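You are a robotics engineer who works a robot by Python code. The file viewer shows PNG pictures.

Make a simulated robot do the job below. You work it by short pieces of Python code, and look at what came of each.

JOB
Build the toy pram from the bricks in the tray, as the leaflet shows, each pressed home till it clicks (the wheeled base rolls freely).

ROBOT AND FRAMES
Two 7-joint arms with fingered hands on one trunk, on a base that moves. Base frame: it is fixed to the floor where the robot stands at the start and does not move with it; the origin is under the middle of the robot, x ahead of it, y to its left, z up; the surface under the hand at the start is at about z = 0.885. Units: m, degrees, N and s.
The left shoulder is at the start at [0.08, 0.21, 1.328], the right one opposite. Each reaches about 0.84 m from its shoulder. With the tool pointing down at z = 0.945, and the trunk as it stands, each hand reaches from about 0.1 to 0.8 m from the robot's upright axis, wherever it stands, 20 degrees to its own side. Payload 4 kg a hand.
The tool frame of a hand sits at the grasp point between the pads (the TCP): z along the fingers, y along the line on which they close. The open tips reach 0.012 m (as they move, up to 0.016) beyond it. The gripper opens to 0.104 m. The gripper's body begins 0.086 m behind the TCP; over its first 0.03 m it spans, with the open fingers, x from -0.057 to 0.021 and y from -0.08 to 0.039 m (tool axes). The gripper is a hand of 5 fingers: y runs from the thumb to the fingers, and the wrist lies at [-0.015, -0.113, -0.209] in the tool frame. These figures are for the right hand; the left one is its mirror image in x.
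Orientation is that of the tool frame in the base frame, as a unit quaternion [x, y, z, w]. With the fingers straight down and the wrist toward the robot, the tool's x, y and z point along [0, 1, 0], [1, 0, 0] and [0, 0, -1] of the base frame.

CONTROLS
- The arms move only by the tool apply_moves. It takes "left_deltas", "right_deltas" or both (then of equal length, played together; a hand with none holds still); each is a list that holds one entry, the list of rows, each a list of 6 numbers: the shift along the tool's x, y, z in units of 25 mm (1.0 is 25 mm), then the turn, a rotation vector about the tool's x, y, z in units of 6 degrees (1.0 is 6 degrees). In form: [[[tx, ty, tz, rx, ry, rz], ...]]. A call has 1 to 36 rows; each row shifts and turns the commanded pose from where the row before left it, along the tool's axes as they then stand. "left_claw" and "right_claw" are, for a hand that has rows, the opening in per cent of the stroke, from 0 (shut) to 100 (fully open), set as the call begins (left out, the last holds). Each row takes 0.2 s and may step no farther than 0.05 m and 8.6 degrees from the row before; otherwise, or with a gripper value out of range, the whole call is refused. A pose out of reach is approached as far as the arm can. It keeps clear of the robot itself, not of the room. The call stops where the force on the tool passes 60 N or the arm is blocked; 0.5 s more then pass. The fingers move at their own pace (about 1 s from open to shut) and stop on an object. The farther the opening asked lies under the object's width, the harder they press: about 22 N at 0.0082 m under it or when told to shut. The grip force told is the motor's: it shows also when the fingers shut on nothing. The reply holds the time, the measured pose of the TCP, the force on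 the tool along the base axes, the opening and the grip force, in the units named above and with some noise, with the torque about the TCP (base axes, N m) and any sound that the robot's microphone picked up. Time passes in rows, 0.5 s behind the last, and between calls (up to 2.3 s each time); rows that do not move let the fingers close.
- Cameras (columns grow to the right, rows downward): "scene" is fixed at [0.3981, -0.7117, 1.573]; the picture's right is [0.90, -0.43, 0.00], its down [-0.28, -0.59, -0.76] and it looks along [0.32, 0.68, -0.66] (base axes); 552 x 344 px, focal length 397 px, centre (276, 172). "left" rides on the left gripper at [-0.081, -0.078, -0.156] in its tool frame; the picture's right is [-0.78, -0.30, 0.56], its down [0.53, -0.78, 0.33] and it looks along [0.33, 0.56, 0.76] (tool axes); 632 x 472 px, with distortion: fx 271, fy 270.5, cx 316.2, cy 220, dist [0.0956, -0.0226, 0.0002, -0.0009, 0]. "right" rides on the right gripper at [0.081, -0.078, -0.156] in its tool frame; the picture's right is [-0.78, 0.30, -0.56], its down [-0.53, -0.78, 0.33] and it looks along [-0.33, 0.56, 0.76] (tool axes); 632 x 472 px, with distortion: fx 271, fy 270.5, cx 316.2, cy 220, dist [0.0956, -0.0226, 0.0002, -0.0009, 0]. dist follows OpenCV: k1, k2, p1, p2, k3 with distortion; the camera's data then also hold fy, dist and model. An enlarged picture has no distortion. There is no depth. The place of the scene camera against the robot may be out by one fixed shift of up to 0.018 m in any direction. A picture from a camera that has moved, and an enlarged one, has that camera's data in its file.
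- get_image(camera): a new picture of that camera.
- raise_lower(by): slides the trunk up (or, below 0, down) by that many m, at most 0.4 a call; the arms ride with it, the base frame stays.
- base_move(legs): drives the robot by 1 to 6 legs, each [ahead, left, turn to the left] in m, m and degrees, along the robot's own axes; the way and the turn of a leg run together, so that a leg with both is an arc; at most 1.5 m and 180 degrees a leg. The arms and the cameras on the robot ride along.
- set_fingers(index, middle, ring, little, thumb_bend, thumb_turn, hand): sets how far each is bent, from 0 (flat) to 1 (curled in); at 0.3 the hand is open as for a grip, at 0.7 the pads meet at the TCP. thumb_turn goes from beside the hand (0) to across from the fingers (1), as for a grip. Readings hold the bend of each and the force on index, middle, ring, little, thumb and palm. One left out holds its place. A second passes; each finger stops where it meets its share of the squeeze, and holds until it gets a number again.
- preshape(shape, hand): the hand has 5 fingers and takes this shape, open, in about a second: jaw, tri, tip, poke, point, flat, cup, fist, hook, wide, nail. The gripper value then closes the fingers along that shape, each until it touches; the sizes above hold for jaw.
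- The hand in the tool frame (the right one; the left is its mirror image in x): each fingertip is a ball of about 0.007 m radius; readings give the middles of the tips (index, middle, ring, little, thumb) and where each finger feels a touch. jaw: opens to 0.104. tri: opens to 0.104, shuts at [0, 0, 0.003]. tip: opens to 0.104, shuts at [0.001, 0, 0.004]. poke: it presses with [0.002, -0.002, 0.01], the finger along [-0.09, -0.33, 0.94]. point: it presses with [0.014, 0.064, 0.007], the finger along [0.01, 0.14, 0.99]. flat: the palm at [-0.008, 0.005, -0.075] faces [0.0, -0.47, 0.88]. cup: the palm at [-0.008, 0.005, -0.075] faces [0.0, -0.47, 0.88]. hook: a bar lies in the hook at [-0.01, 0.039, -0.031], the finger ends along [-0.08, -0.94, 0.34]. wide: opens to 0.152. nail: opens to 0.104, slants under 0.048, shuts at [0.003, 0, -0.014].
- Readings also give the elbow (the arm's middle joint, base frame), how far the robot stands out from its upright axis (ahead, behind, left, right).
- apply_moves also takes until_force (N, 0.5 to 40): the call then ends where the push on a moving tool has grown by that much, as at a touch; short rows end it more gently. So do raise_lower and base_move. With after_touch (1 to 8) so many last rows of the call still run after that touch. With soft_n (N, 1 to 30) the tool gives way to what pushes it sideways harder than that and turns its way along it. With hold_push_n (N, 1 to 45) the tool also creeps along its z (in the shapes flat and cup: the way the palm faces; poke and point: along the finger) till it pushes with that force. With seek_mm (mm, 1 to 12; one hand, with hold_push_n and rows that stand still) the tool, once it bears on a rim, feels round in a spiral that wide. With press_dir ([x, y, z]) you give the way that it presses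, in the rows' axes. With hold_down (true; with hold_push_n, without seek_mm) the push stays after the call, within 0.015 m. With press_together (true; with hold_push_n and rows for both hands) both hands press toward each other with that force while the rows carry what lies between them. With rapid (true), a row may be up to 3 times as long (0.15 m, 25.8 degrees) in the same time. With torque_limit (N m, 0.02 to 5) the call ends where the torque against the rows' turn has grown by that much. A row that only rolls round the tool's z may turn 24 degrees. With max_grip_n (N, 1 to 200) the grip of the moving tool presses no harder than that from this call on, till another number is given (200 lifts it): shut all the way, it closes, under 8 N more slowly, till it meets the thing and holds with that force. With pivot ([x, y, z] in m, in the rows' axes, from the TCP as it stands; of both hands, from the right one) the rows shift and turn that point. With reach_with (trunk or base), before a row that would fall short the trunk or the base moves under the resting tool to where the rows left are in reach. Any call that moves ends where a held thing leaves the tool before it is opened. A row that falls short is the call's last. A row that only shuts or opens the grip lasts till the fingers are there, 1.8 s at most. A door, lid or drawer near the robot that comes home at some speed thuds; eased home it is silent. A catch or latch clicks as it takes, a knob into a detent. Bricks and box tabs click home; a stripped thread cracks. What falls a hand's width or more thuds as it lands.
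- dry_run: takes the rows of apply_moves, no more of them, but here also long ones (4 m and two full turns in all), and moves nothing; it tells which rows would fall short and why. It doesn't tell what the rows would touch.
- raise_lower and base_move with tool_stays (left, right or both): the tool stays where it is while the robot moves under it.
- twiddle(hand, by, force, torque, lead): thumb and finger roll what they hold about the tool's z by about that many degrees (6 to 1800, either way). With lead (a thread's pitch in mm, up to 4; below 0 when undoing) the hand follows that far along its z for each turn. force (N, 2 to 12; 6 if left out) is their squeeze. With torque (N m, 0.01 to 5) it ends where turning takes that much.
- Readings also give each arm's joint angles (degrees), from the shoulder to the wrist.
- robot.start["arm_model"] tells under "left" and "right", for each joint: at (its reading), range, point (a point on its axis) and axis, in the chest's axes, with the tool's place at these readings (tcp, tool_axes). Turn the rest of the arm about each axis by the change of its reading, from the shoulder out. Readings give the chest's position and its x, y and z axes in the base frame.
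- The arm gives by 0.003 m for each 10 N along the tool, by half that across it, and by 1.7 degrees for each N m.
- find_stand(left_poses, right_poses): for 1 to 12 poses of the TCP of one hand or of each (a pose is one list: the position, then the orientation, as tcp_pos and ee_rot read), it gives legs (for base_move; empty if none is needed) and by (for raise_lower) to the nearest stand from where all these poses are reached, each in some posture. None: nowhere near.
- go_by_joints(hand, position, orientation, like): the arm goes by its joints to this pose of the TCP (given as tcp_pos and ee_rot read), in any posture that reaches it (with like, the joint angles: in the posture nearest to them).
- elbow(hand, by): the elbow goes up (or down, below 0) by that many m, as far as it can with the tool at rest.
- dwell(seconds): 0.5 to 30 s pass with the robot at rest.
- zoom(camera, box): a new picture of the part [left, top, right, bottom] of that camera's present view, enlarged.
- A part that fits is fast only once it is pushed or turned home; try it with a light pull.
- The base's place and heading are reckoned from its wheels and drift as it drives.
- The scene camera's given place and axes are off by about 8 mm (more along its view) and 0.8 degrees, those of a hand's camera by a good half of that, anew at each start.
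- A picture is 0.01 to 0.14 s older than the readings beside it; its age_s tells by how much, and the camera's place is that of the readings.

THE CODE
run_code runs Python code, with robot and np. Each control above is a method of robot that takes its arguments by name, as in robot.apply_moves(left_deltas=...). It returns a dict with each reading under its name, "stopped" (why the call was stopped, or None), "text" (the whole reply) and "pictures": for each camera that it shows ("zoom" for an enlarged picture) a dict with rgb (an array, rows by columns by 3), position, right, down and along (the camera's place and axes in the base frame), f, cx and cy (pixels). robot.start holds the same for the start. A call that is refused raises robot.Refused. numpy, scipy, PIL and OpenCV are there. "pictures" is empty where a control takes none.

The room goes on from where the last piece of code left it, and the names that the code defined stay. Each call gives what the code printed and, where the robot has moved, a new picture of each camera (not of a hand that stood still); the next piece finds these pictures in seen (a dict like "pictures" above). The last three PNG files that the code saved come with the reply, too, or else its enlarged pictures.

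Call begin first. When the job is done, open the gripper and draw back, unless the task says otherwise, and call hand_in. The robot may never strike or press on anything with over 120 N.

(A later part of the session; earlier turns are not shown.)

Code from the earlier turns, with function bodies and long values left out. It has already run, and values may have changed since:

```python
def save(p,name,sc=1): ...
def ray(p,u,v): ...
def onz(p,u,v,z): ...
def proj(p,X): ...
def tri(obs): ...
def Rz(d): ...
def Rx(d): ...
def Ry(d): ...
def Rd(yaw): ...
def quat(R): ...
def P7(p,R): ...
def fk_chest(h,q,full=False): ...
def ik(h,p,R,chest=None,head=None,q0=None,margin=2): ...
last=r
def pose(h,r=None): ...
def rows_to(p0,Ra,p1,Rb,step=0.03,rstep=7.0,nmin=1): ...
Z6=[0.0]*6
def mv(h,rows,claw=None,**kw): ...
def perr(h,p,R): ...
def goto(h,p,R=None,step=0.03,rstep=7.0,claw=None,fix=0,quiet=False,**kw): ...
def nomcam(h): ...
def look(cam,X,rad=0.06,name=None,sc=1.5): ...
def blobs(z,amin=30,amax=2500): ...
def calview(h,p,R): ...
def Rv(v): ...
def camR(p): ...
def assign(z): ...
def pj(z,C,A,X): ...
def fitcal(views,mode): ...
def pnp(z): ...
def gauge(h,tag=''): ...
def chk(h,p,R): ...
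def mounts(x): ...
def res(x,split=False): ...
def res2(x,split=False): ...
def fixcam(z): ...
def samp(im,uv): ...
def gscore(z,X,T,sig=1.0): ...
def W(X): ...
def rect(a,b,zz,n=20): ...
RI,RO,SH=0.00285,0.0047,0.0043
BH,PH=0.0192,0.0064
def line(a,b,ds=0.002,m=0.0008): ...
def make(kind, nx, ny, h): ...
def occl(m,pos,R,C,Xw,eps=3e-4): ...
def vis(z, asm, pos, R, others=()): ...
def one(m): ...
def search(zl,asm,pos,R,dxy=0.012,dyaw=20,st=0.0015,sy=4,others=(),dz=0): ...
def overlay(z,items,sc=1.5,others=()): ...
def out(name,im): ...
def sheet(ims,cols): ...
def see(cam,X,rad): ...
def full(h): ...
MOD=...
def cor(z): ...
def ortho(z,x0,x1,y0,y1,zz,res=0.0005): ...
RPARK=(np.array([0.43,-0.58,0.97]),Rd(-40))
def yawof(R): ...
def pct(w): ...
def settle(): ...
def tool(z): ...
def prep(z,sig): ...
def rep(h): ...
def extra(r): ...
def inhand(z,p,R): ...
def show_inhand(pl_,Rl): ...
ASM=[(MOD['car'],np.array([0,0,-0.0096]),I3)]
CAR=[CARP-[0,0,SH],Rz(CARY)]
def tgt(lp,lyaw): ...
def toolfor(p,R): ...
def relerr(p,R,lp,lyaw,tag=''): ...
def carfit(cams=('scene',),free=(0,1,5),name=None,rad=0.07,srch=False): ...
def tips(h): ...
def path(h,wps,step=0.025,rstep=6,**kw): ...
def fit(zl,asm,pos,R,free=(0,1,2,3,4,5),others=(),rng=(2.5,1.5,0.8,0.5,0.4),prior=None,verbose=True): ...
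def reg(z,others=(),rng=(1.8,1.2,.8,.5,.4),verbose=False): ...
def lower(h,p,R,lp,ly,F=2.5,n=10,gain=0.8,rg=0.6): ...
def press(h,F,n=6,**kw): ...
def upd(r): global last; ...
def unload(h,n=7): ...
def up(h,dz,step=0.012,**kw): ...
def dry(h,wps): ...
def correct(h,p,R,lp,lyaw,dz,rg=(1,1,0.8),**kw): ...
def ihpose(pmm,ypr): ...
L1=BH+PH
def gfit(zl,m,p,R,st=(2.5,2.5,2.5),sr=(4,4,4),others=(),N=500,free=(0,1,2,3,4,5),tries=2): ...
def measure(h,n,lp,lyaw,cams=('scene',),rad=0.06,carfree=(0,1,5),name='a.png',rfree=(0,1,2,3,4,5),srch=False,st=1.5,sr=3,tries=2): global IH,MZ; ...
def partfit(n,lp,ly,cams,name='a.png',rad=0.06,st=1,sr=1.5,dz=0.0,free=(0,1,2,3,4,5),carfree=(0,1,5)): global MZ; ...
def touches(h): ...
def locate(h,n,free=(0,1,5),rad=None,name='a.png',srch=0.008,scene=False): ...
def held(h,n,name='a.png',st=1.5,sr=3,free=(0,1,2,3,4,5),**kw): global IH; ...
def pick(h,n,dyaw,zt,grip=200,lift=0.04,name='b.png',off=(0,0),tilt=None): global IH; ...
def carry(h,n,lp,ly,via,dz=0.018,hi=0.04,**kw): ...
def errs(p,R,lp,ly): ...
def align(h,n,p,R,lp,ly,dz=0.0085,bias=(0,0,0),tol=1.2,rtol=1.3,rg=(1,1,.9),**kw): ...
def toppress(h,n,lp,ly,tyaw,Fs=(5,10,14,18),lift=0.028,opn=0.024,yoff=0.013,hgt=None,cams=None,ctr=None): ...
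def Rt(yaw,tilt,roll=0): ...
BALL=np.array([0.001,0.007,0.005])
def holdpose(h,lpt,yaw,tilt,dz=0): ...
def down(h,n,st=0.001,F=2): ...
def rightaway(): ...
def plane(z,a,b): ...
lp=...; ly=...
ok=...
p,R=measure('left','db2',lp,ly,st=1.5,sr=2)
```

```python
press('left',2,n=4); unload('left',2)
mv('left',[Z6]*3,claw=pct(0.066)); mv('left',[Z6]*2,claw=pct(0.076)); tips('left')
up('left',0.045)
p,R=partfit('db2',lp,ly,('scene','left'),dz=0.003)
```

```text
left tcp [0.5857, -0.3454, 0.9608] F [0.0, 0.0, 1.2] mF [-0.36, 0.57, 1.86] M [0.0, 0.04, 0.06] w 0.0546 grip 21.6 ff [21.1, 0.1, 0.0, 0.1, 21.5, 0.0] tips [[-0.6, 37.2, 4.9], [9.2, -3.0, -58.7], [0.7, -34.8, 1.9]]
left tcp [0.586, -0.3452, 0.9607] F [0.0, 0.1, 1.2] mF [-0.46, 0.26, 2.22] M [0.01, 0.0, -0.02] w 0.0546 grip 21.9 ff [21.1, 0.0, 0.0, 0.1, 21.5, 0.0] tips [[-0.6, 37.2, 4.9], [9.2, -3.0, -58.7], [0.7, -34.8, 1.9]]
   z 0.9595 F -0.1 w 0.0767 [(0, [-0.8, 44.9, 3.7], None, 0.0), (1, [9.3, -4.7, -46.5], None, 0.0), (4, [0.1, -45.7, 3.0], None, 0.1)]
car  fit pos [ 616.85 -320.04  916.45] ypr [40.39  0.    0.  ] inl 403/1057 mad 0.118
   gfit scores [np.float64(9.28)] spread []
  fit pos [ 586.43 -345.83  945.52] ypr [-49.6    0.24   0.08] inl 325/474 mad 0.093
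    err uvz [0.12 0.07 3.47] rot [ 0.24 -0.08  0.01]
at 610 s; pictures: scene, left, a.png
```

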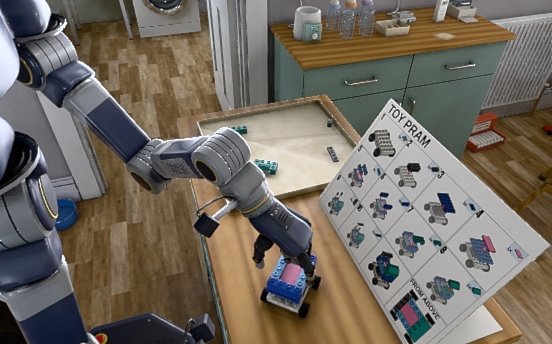

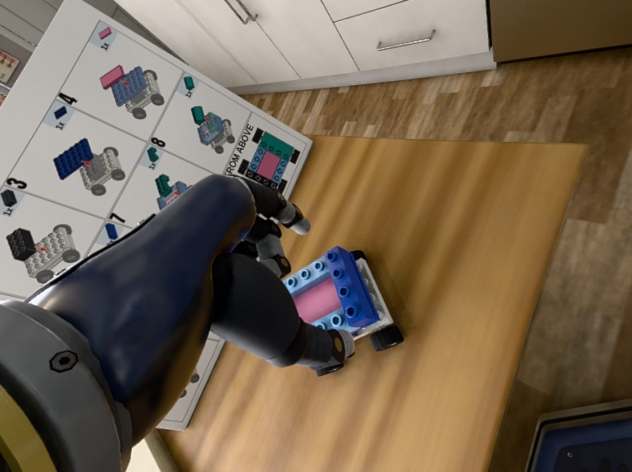

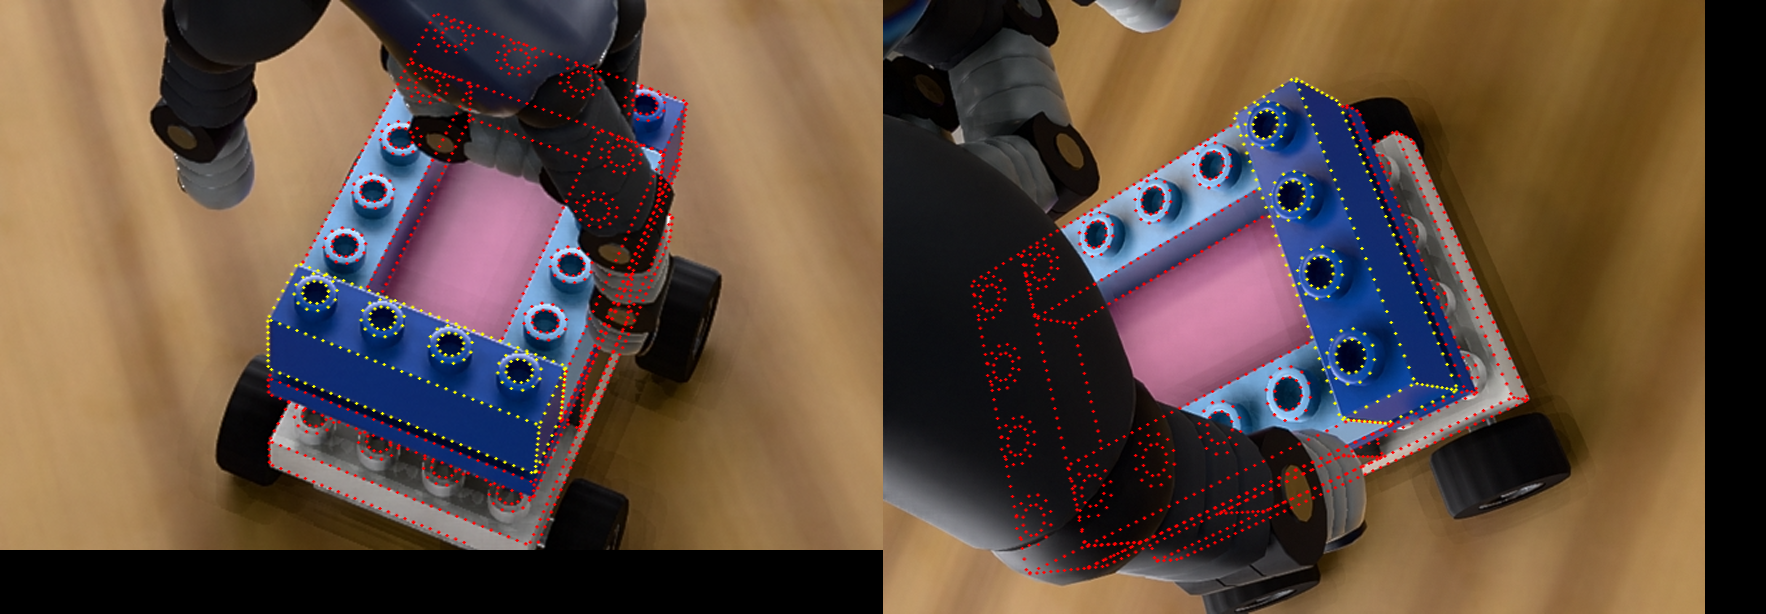

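```python
up('left',0.02); upd(robot.preshape(shape='poke',hand='left')); tips('left'); print(BALL)
Ph,Qh=holdpose('left',[0.020,0,L1+PH],-90,22); chk('left',Ph,Qh)
Qp=Rt(yawof(CAR[1]),22); top=tgt(lp,ly)[0]+[0,0,BH+SH+0.0034]
Pp=top-Qp@[0,0.013,0.0123]; chk('right',Pp,Qp); print(Ph,Pp)
dry('left',[(Ph+[0,0,0.05],Qh),(Ph,Qh)])
upd(robot.preshape(shape='tri',hand='right')); mv('right',[Z6]*4,claw=pct(0.02)); mv('right',[Z6]*3,claw=pct(0.011)); tips('right')
```

```text
z 1.0258 F 0.2 w 0.0 [(0, [-2.1, 4.7, 4.0], None, 0.0), (1, [9.6, -4.5, -44.5], None, 0.1), (4, [-9.9, 0.3, -39.0], None, 0.1)]
[0.001 0.007 0.005]
left res 0.0 q [-32.  26. -18.  89.  -2. -55.  11.] elb [0.387 0.081 0.97 ] wrist [ 0.52  -0.15   1.109]
right res 0.0 q [ 66.  17. -32. 107.  68. -97. -58.] elb [ 0.248 -0.337  0.956] wrist [ 0.444 -0.487  1.127]
[ 0.6274 -0.3001  0.9575] [ 0.5737 -0.3568  0.9755]
3 every row is in reach
left fingertips at the last pose, as now bent (base frame): [[0.63, -0.307, 0.954], [0.621, -0.279, 0.996], [0.63, -0.265, 1.0], [0.637, -0.253, 1.006], [0.61, -0.296, 0.992]]
   z 0.9707 F 1.3 w 0.0106 [(0, [7.7, 11.9, 4.3], None, 0.0), (1, [-9.2, 10.5, 3.1], None, 0.1), (4, [0.5, -10.6, 1.9], None, 0.0)]
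at 617 s; pictures: scene, right, left
```

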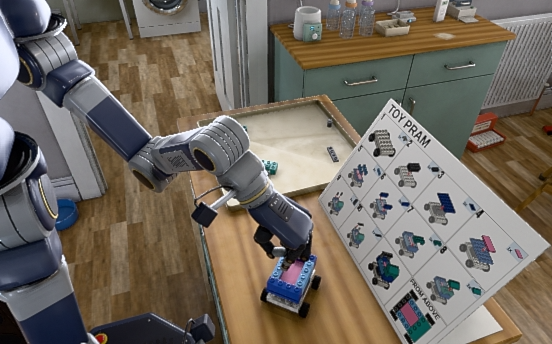

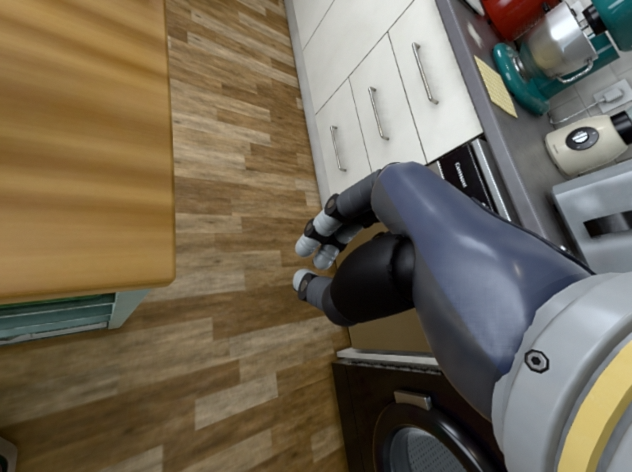

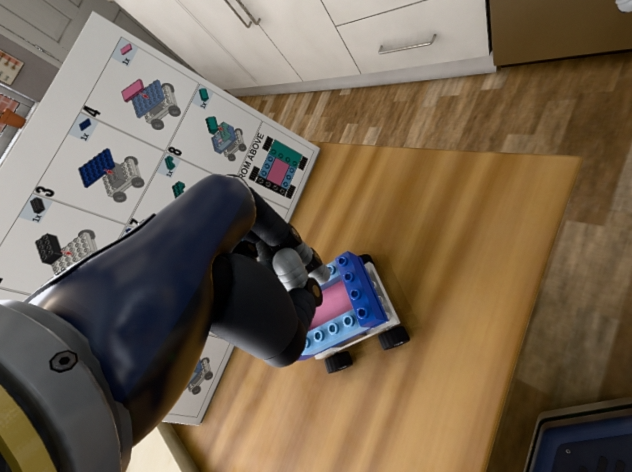

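```python
path('left',[(Ph+[0,0,0.055],Qh),(Ph+[0,0,0.03],Qh)])
goto('left',Ph+[0,0,0.005],Qh,step=0.008,until_force=3,fix=1)
z=see('left',CAR[0]+[0,0,0.03],0.07); z2=see('scene',CAR[0]+[0,0,0.03],0.08); out('a.png',sheet([overlay(z,[(ASM,*CAR)],1.2),overlay(z2,[(ASM,*CAR)],1.5)],2))
down('left',10); touches('left'); rep('left')
```

```text
left err [ 0.4 -0.  -2.1] [ 0.1  0.  -0.1] elb [0.4037, 0.0718, 0.9756] q [-31.3, 29.1, -19.7, 91.9, -1.1, -61.2, 12.0] w 0.0 0.1
left err mm [ 0.2  2.4 -0.4] deg [-0.3  -0.15 -0.1 ] F [0.2, -0.7, -0.1] elb [0.3921, 0.0838, 0.9697] q [-30.8, 25.9, -19.8, 90.7, -1.8, -56.4, 12.0]
STOPPED stopped in row 8 (left hand): the force on the tool changed by as much as was asked; the commanded pose now lies on the row's line, as far along as the tool got
   touches uvz [[20.3, 6.2, 32.2], None, None, None, None]
left tcp [0.6283, -0.2991, 0.9577] F [-0.3, 0.6, 1.5] mF None M [0.01, 0.04, -0.03] w 0.0 grip 0.1 ff [0.6, 0.1, 0.0, 0.1, 0.0, 0.0] tips [[-1.8, 0.4, 2.4], [9.4, -4.8, -46.8], [-6.0, -3.0, -41.5]]
at 622 s; pictures: scene, left, a.png
```

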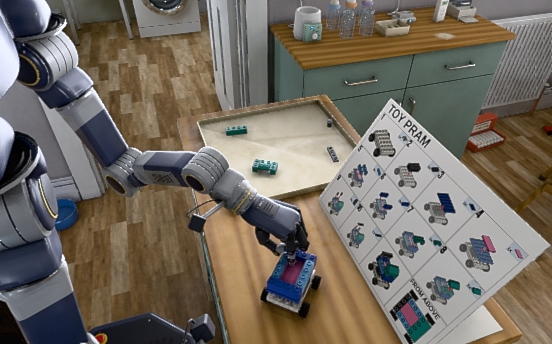

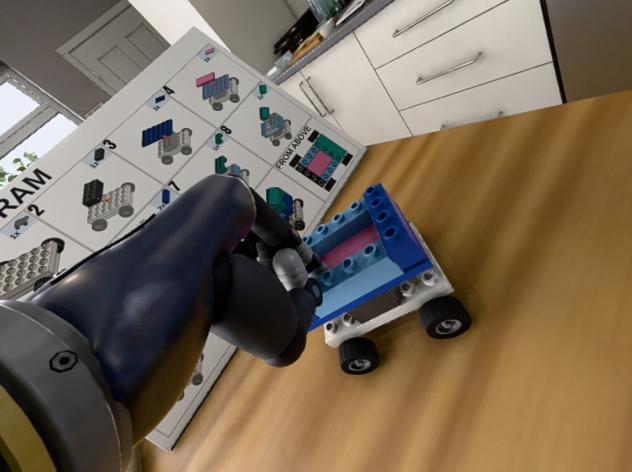

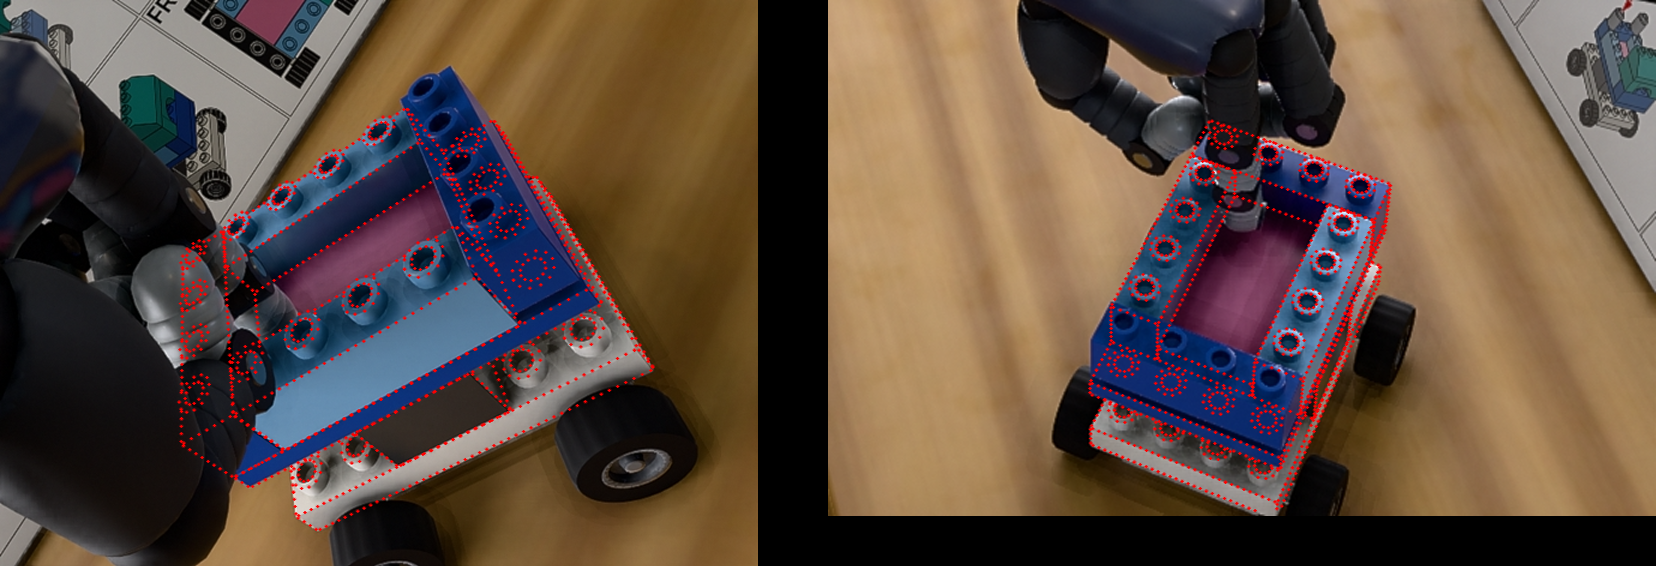

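```python
press('left',5,hold_down=True); touches('left')
Qp=Rt(yawof(CAR[1]),22); top=tgt(lp,ly)[0]+[0,0,BH+SH+0.0034]
Pp=top+[0,0,0.0075]-Qp@[-0.0007,0.0115,0.0037]
wps=[([0.47,-0.55,1.01],Rt(-10,10)),([0.52,-0.42,1.03],Qp),(Pp+[0,0,0.025],Qp)]
dry('right',wps)
path('right',wps); rep('left')
p,R=partfit('db2',lp,ly,('left',),dz=0.003,rad=0.07)
top=tgt(lp,ly)[0]+[0,0,BH+SH+0.0034]; Pp=top+[0,0,0.0075]-Qp@[-0.0007,0.0115,0.0037]
goto('right',Pp+[0,0,0.005],Qp,step=0.008,until_force=3,fix=1); tips('right')
z=see('left',top,0.04); z2=see('right',top,0.04); out('b.png',sheet([overlay(z,[(ASM,*CAR),(one(MOD['db2']),p,R)],1.2),overlay(z2,[(ASM,*CAR),(one(MOD['db2']),p,R)],1.2)],2))
```

```text
left tcp [0.6258, -0.2993, 0.9572] F [-1.2, 0.4, 5.2] mF [-0.65, 0.88, 3.91] M [-0.04, -0.01, 0.0] w 0.0 grip 0.0 ff [5.2, 0.0, 0.1, 0.0, 0.0, 0.0] tips [[-2.4, 0.5, 3.2], [9.4, -4.8, -46.8], [-6.0, -3.0, -41.5]]
   touches uvz [[16.5, 3.6, 31.0], None, None, None, None]
10 every row is in reach
right fingertips at the last pose, as now bent (base frame): [[0.581, -0.34, 1.002], [0.592, -0.353, 1.002], [0.572, -0.391, 1.049], [0.576, -0.402, 1.055], [0.568, -0.361, 0.993]]
right err [-0.1  0.   0. ] [ 0.2  0.1 -0.1] elb [0.2451, -0.3635, 0.9649] q [71.7, 21.8, -39.1, 109.6, 72.2, -95.5, -51.2] w 0.0107 0.0
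left tcp [0.6258, -0.2996, 0.9572] F [-0.3, 0.2, 4.5] mF None M [-0.04, -0.01, -0.03] w 0.0 grip 0.1 ff [5.4, 0.0, 0.1, 0.1, 0.0, 0.0] tips [[-1.5, -0.3, 3.3], [9.4, -4.8, -46.8], [-6.0, -3.0, -41.5]]
car  fit pos [ 616.3  -320.93  916.45] ypr [40.68  0.    0.  ] inl 456/1046 mad 0.129
   gfit scores [np.float64(4.48)] spread []
  fit pos [ 585.4  -347.34  945.38] ypr [-49.69  -0.12  -2.07] inl 159/233 mad 0.105
    err uvz [-0.65  0.11  3.33] rot [-0.11  2.07 -0.37]
right err mm [ 2.6 -0.6 -1.6] deg [ 0.02 -0.49 -0.13] F [-0.1, -0.8, -0.4] elb [0.2385, -0.3446, 0.9582] q [72.5, 18.3, -39.5, 107.8, 70.1, -94.6, -56.3]
   z 0.979 F -0.4 w 0.0107 [(0, [7.7, 11.9, 4.3], None, 0.0), (1, [-9.7, 11.8, 4.6], None, 0.0), (4, [-0.2, -13.0, 3.6], None, 0.0)]
at 631 s; pictures: scene, right, a.png, b.png
```

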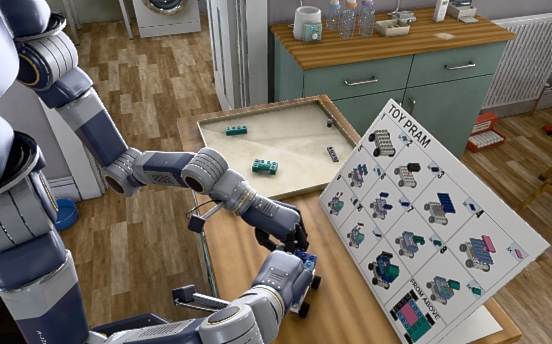

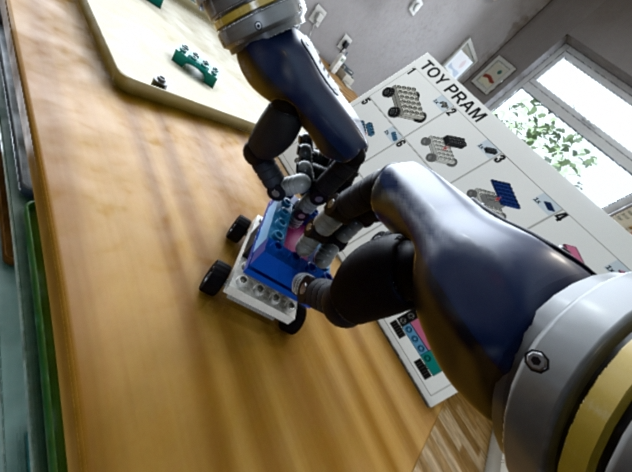

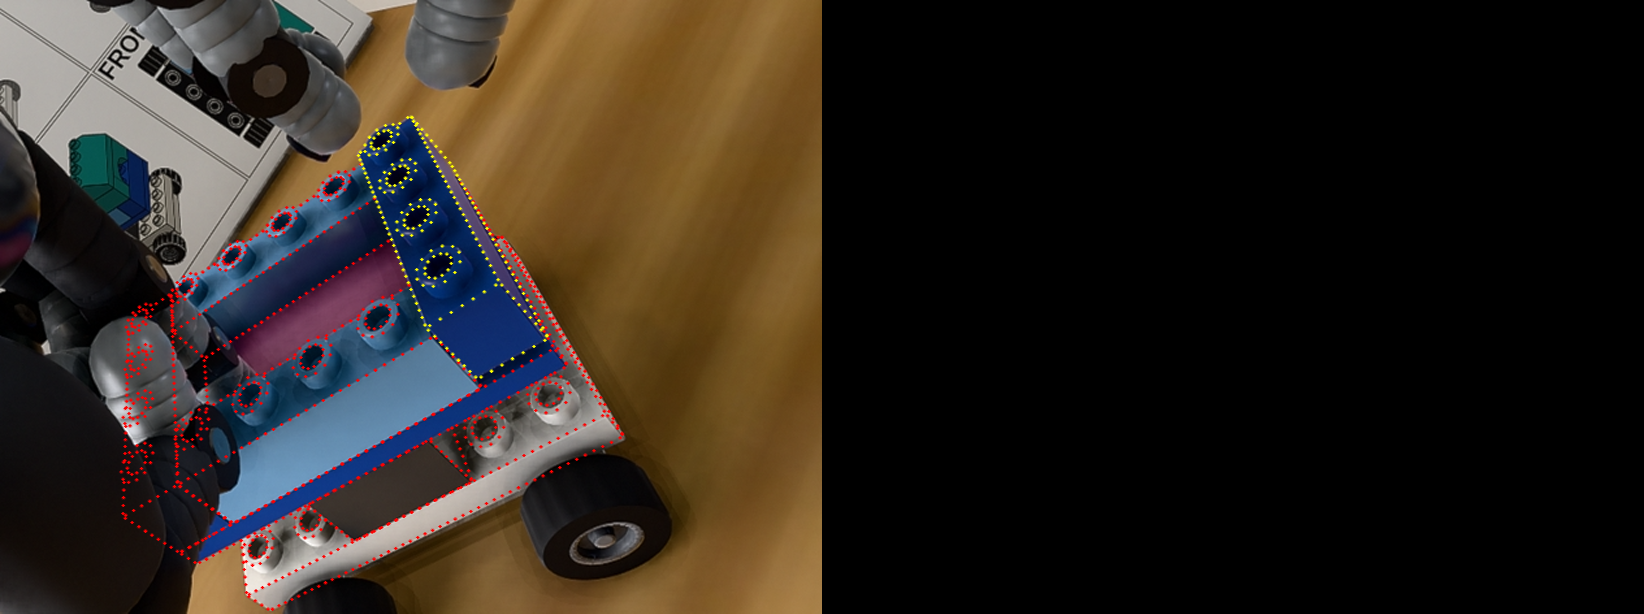

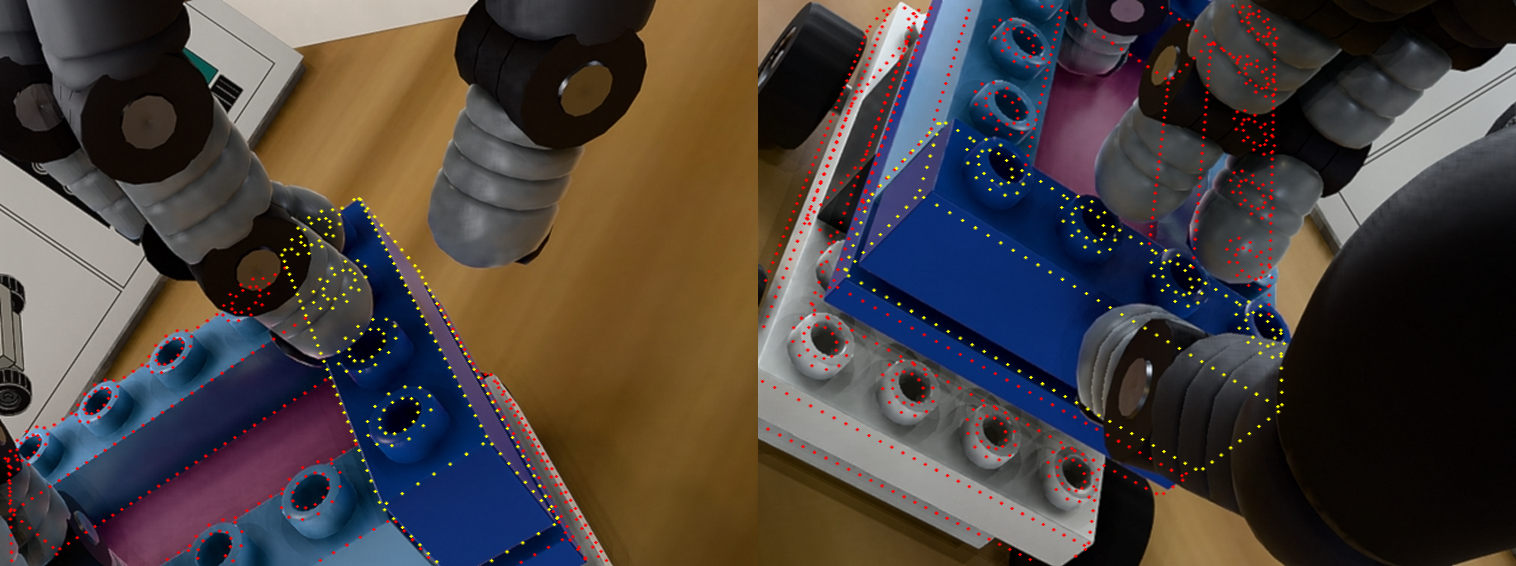

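```python
settle(); print(perr('right',Pp+[0,0,0.005],Qp))
def tipsrel(h,oth=(),rad=0.06,ctr=None):
    settle(); z=see(h,CAR[0]+[0,0,0.03] if ctr is None else ctr,rad); z2=reg(z,oth,rng=(3,2.2,1.5,1,.6,.4),verbose=True)[0]; P,Q=tool(z2); T=np.array(last[h+'_fingertips'])
    U=(P+T@Q.T-CAR[0])@CAR[1]*1000; Pm,Qm=pose(h); Um=(Pm+T@Qm.T-CAR[0])@CAR[1]*1000
    print('  tips uvz cam',U[[0,1,4]].round(1).tolist(),'kin',Um[[0,1,4]].round(1).tolist()); return z2,U
oth=[(MOD['db2'],p,R)]
z2,U=tipsrel('right',oth); out('b.png',overlay(z2,[(ASM,*CAR),(one(MOD['db2']),p,R)],1.5))
```

```text
(array([ 2.4686, -0.5233, -1.4726]), array([ 0.0196, -0.4944, -0.1255]))
  fit pos [ 617.95 -321.15  916.79] ypr [40.49  0.1   0.09] inl 378/1032 mad 0.144
  tips uvz cam [[-38.9, 8.3, 62.8], [-39.0, -9.1, 62.6], [-62.3, 0.5, 54.1]] kin [[-37.8, 6.1, 63.0], [-37.9, -11.3, 62.7], [-61.1, -1.7, 54.2]]
at 632 s; pictures: scene, b.png
```

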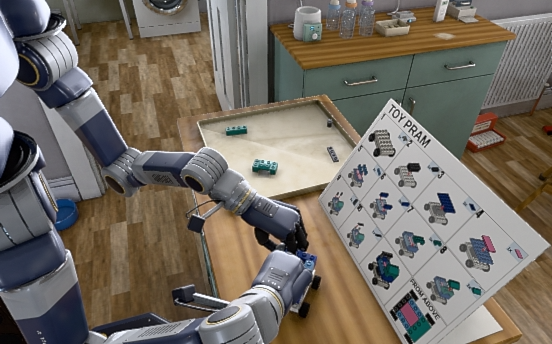

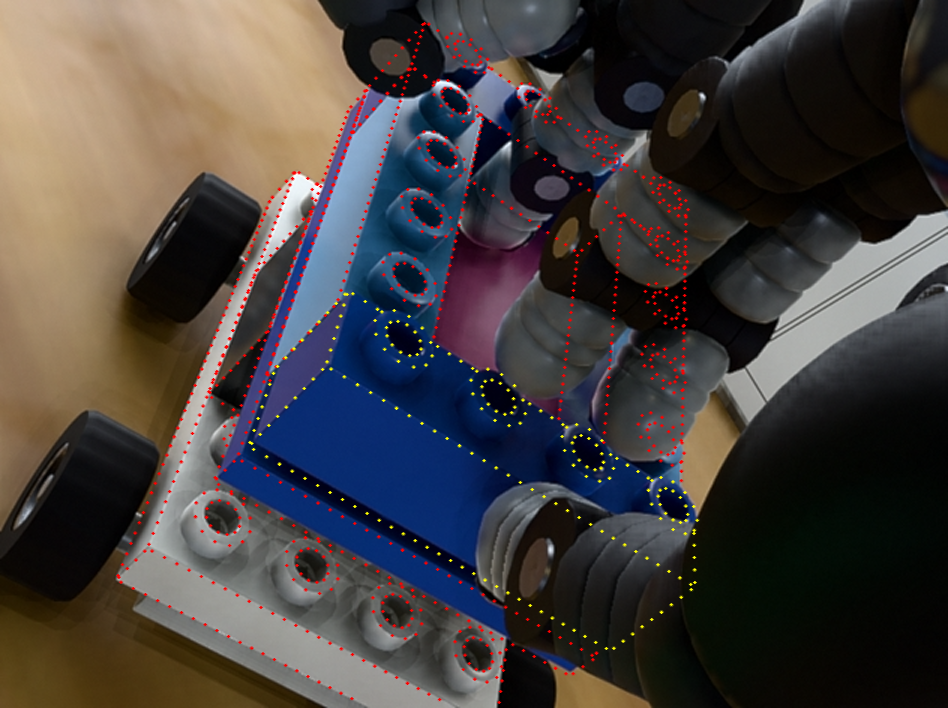

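```python
P,Q=pose('right'); d=CAR[1]@np.array([-0.002,0.0004,0])
mv('right',[[float(x) for x in np.r_[Q.T@d/0.025,0,0,0]],Z6])
down('right',8); touches('right'); rep('right')
c=press('right',4); touches('right')
z=see('left',top,0.04); out('b.png',overlay(z,[(ASM,*CAR),(one(MOD['db2']),p,R)],1.3))
```

```text
STOPPED stopped in row 5 (right hand): the force on the tool changed by as much as was asked; the commanded pose now lies on the row's line, as far along as the tool got
   touches uvz []
right tcp [0.5762, -0.3539, 0.9764] F [-0.3, -0.3, -0.4] mF None M [0.01, 0.01, 0.03] w 0.011 grip 0.1 ff [0.0, 0.0, 0.0, 0.1, 0.0, 0.1] tips [[7.7, 11.9, 4.3], [-9.7, 11.8, 4.6], [-0.2, -13.0, 3.6]]
right tcp [0.5761, -0.3541, 0.976] F [0.1, -0.4, 4.8] mF [-0.05, -0.19, 3.24] M [0.02, -0.08, -0.03] w 0.0111 grip 0.0 ff [0.1, 4.7, 0.0, 0.0, 0.0, 0.0] tips [[7.7, 11.9, 4.3], [-8.9, 12.4, 4.1], [-0.2, -13.0, 3.6]]
   touches uvz [None, [-37.9, -6.5, 52.9], None, None, None]
at 636 s; pictures: scene, right, b.png
```

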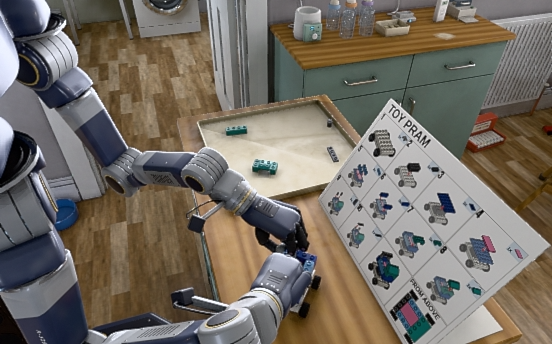

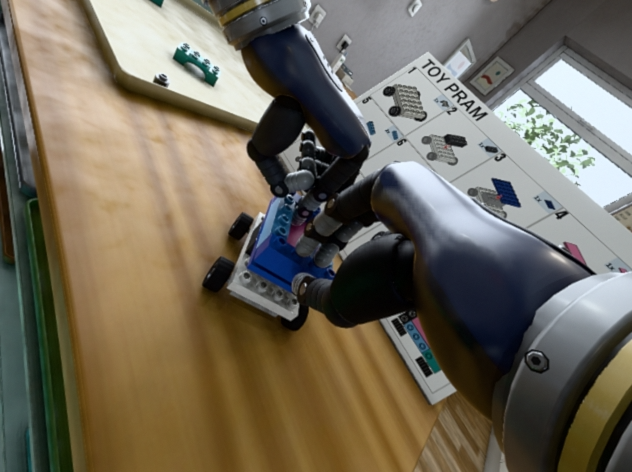

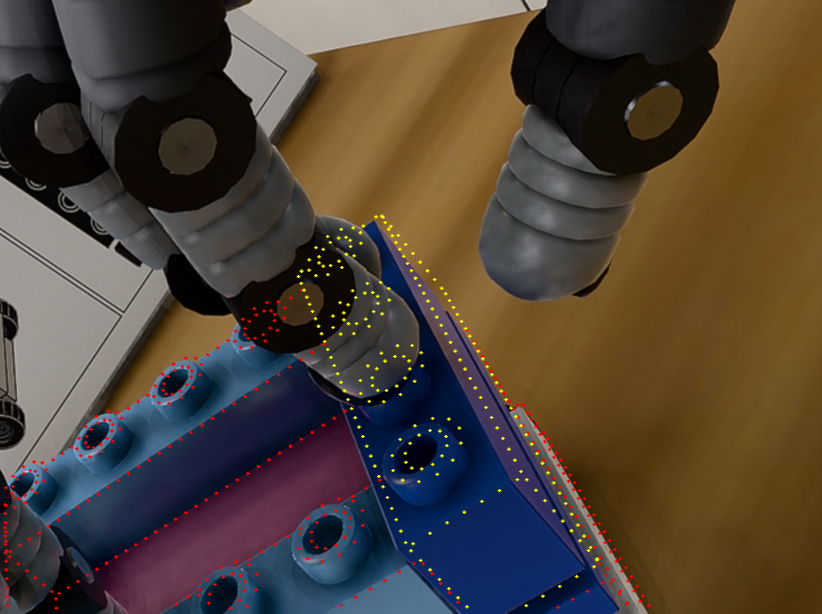

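```python
for F in (8,12,16,20):
    c=press('right',F); touches('right'); print('   left F',last['left_ft_force'],last['left_finger forces'])
    if c: break
print(c)
z=see('left',top,0.04); z2=see('right',top,0.04); out('b.png',sheet([overlay(z,[(ASM,*CAR),(one(MOD['db2']),*tgt(lp,ly))],1.2),overlay(z2,[],1.2)],2))
```

```text
right tcp [0.5762, -0.3556, 0.9747] F [0.3, 0.9, 7.7] mF [0.35, -0.24, 6.71] M [0.02, -0.14, -0.01] w 0.0109 grip 0.0 ff [0.0, 7.6, 0.0, 0.1, 0.0, 0.0] tips [[7.7, 11.9, 4.3], [-8.9, 12.4, 4.1], [-0.2, -13.0, 3.6]]
   touches uvz [None, [-38.3, -6.2, 52.2], None, None, None]
   left F [2.2, -1.6, 5.2] [5.1, 0.1, 0.1, 0.0, 0.0, 0.1]
right tcp [0.5748, -0.3563, 0.9729] F [1.1, -0.7, 10.8] mF [0.79, -0.97, 10.14] M [0.0, -0.19, -0.03] w 0.0109 grip 0.1 ff [0.2, 11.1, 0.0, 0.0, 0.0, 0.0] tips [[7.5, 12.3, 4.2], [-8.1, 11.9, 3.8], [-0.2, -13.0, 3.6]]
   touches uvz [None, [-41.5, -6.8, 49.8], None, None, None]
   left F [1.7, -0.5, 4.7] [5.6, 0.1, 0.0, 0.0, 0.0, 0.1]
  **  640.7 heard: click
>> heard: click
right tcp [0.5749, -0.3558, 0.9712] F [-0.4, -0.9, 16.5] mF [-0.51, -0.54, 13.95] M [0.07, -0.26, -0.04] w 0.0131 grip 0.1 ff [0.0, 16.2, 0.0, 0.1, 0.1, 0.0] tips [[7.5, 12.3, 4.2], [-8.8, 14.9, 4.0], [-0.2, -13.0, 3.6]]
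   touches uvz [None, [-40.3, -6.8, 49.1], None, None, None]
   left F [1.1, -0.2, 5.0] [6.6, 0.0, 0.0, 0.1, 0.1, 0.1]
True
at 641 s; pictures: scene, right, b.png
```

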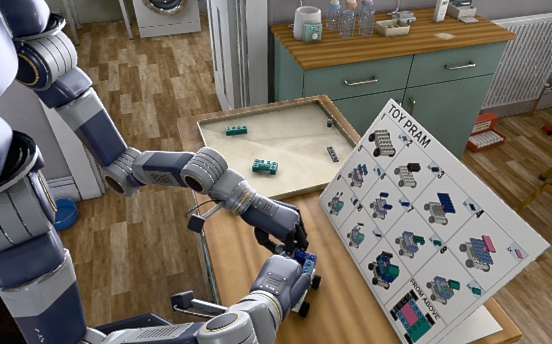

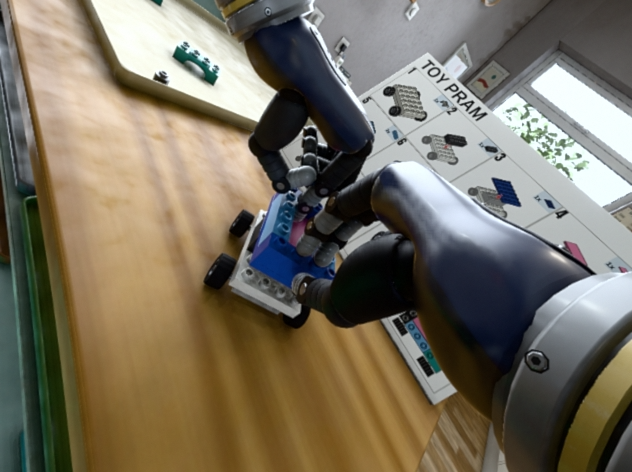

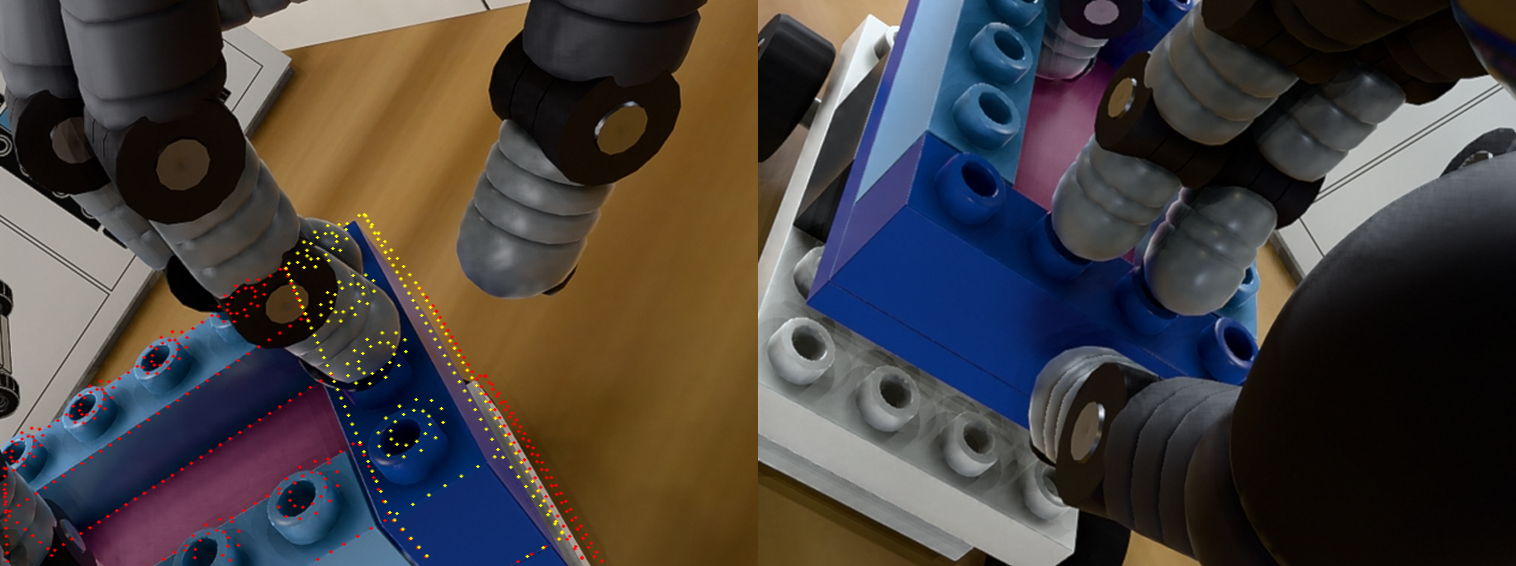

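```python
unload('right'); up('right',0.045); path('right',[([0.52,-0.42,1.03],pose('right')[1]),([0.47,-0.55,1.01],Rt(-10,10)),RPARK])
unload('left',4); up('left',0.06)
ASM.append((MOD['db2'],lp.copy(),Rz(-90)))
carfit(('scene','left'),name='a.png',srch=True)
print({k:{a:(b if np.isscalar(b) else type(b)) for a,b in MOD[k].items()} for k in ('arch','slope','r1','bar')})
```

```text
right tcp [0.574, -0.3562, 0.9728] F [0.0, -0.8, 1.0] mF [0.16, -0.17, 3.94] M [-0.01, -0.05, -0.01] w 0.013 grip 0.0 ff [0.1, 0.9, 0.0, 0.1, 0.0, 0.0] tips [[7.5, 12.3, 4.2], [-9.3, 12.6, 2.9], [-0.2, -13.0, 3.6]]
right err [ 0.6 -0.1  1.5] [ 0.1  0.2 -0.1] elb [0.2182, -0.3501, 0.9627] q [89.8, 20.3, -32.3, 117.5, 24.9, -97.9, -12.0] w 0.013 0.2
left tcp [0.6278, -0.2988, 0.9575] F [-0.1, 0.9, 2.3] mF [-0.05, 0.23, 3.47] M [-0.02, 0.01, 0.02] w 0.0 grip 0.0 ff [1.8, 0.1, 0.0, 0.0, 0.0, 0.0] tips [[-1.5, 0.5, 2.9], [9.4, -4.8, -46.8], [-6.0, -3.0, -41.5]]
  fit pos [ 616.94 -319.64  916.45] ypr [40.8  0.   0. ] inl 738/1304 mad 0.132
{'arch': {'X': <class 'numpy.ndarray'>, 'T': <class 'numpy.ndarray'>, 'boxes': <class 'list'>, 'cyl': <class 'list'>, 'h': 0.0192, 'kind': 'arch', 'nx': 4, 'ny': 2}, 'slope': {'X': <class 'numpy.ndarray'>, 'T': <class 'numpy.ndarray'>, 'boxes': <class 'list'>, 'cyl': <class 'list'>, 'h': 0.0192, 'kind': 'slope', 'nx': 4, 'ny': 2}, 'r1': {'X': <class 'numpy.ndarray'>, 'T': <class 'numpy.ndarray'>, 'boxes': <class 'list'>, 'cyl': <class 'list'>, 'h': 0.0192, 'kind': 'round', 'nx': 1, 'ny': 1}, 'bar': {'X': <class 'numpy.ndarray'>, 'T': <class 'numpy.ndarray'>, 'boxes': <class 'list'>, 'cyl': <class 'list'>, 'h': 0.0064, 'kind': 'brick', 'nx': 4, 'ny': 1}}
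at 651 s; pictures: scene, right, left, a.png
```

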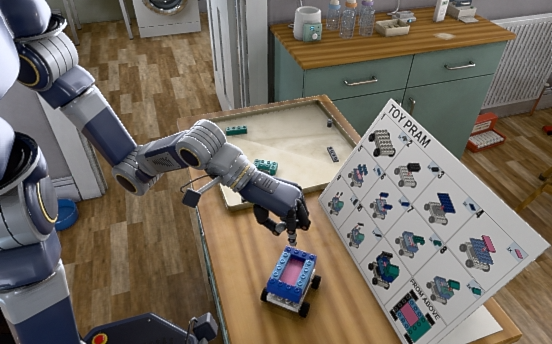

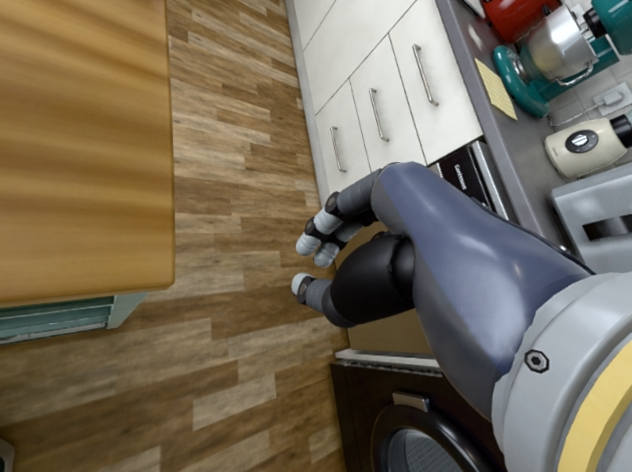

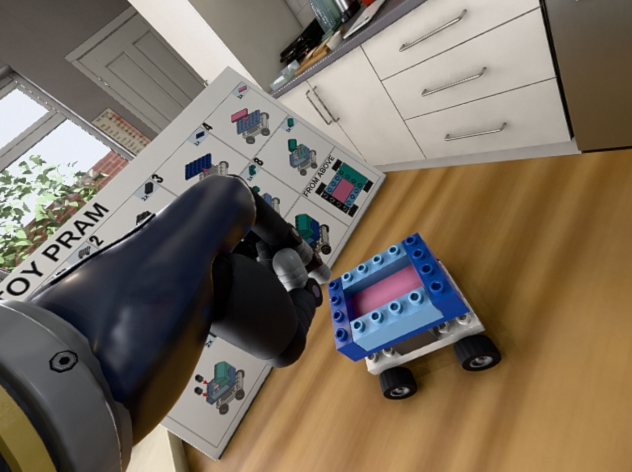

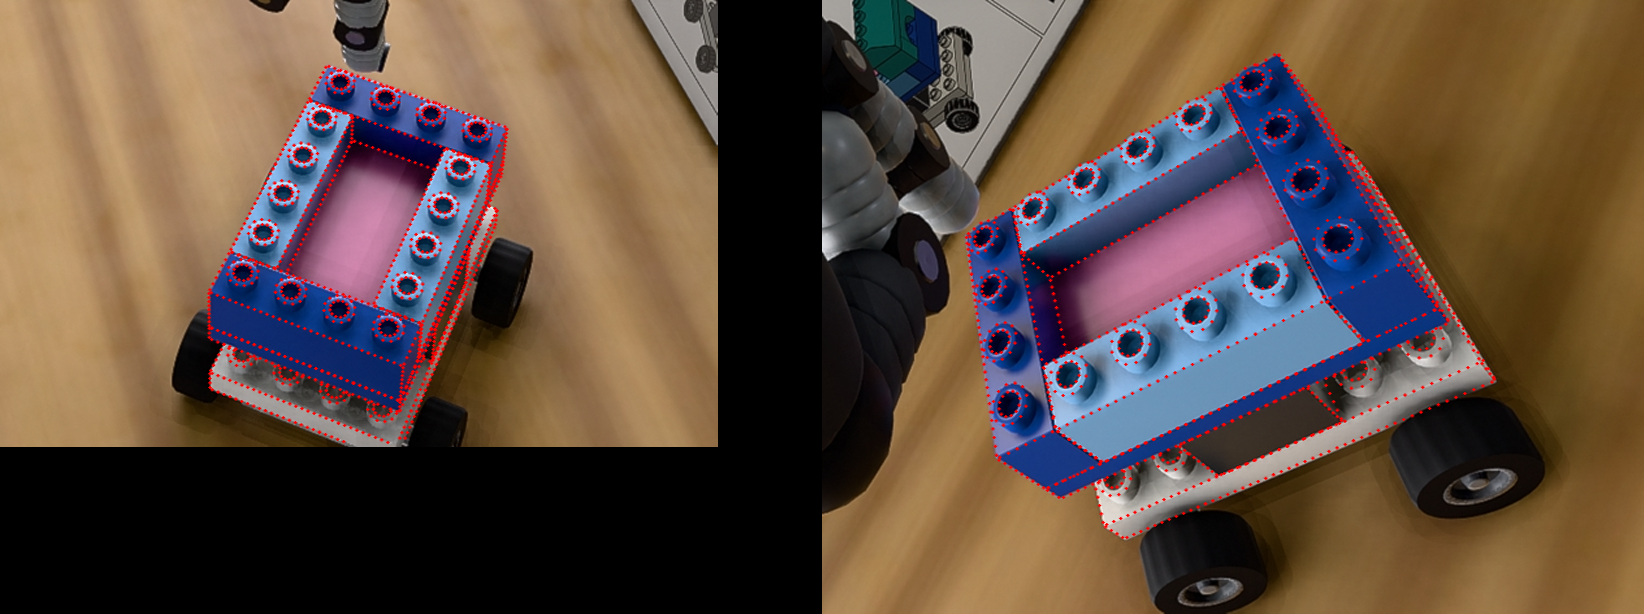

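```python
ims=[]
for b in ([375,215,467,272],[400,262,492,319],[350,245,442,302],[372,287,464,344],[315,212,407,269],[305,180,397,237]):
    z=robot.zoom(camera='scene',box=b)['pictures']['zoom']; ims.append(z['rgb'])
out('a.png',sheet(ims,3))
ims=[]
for b in ([290,150,395,228],[250,110,355,188],[265,195,370,273],[170,345,275,423]):
    z=robot.zoom(camera='left',box=b)['pictures']['zoom']; ims.append(z['rgb'])
out('b.png',sheet(ims,2))
```

```text
at 651 s; pictures: a.png, b.png
```

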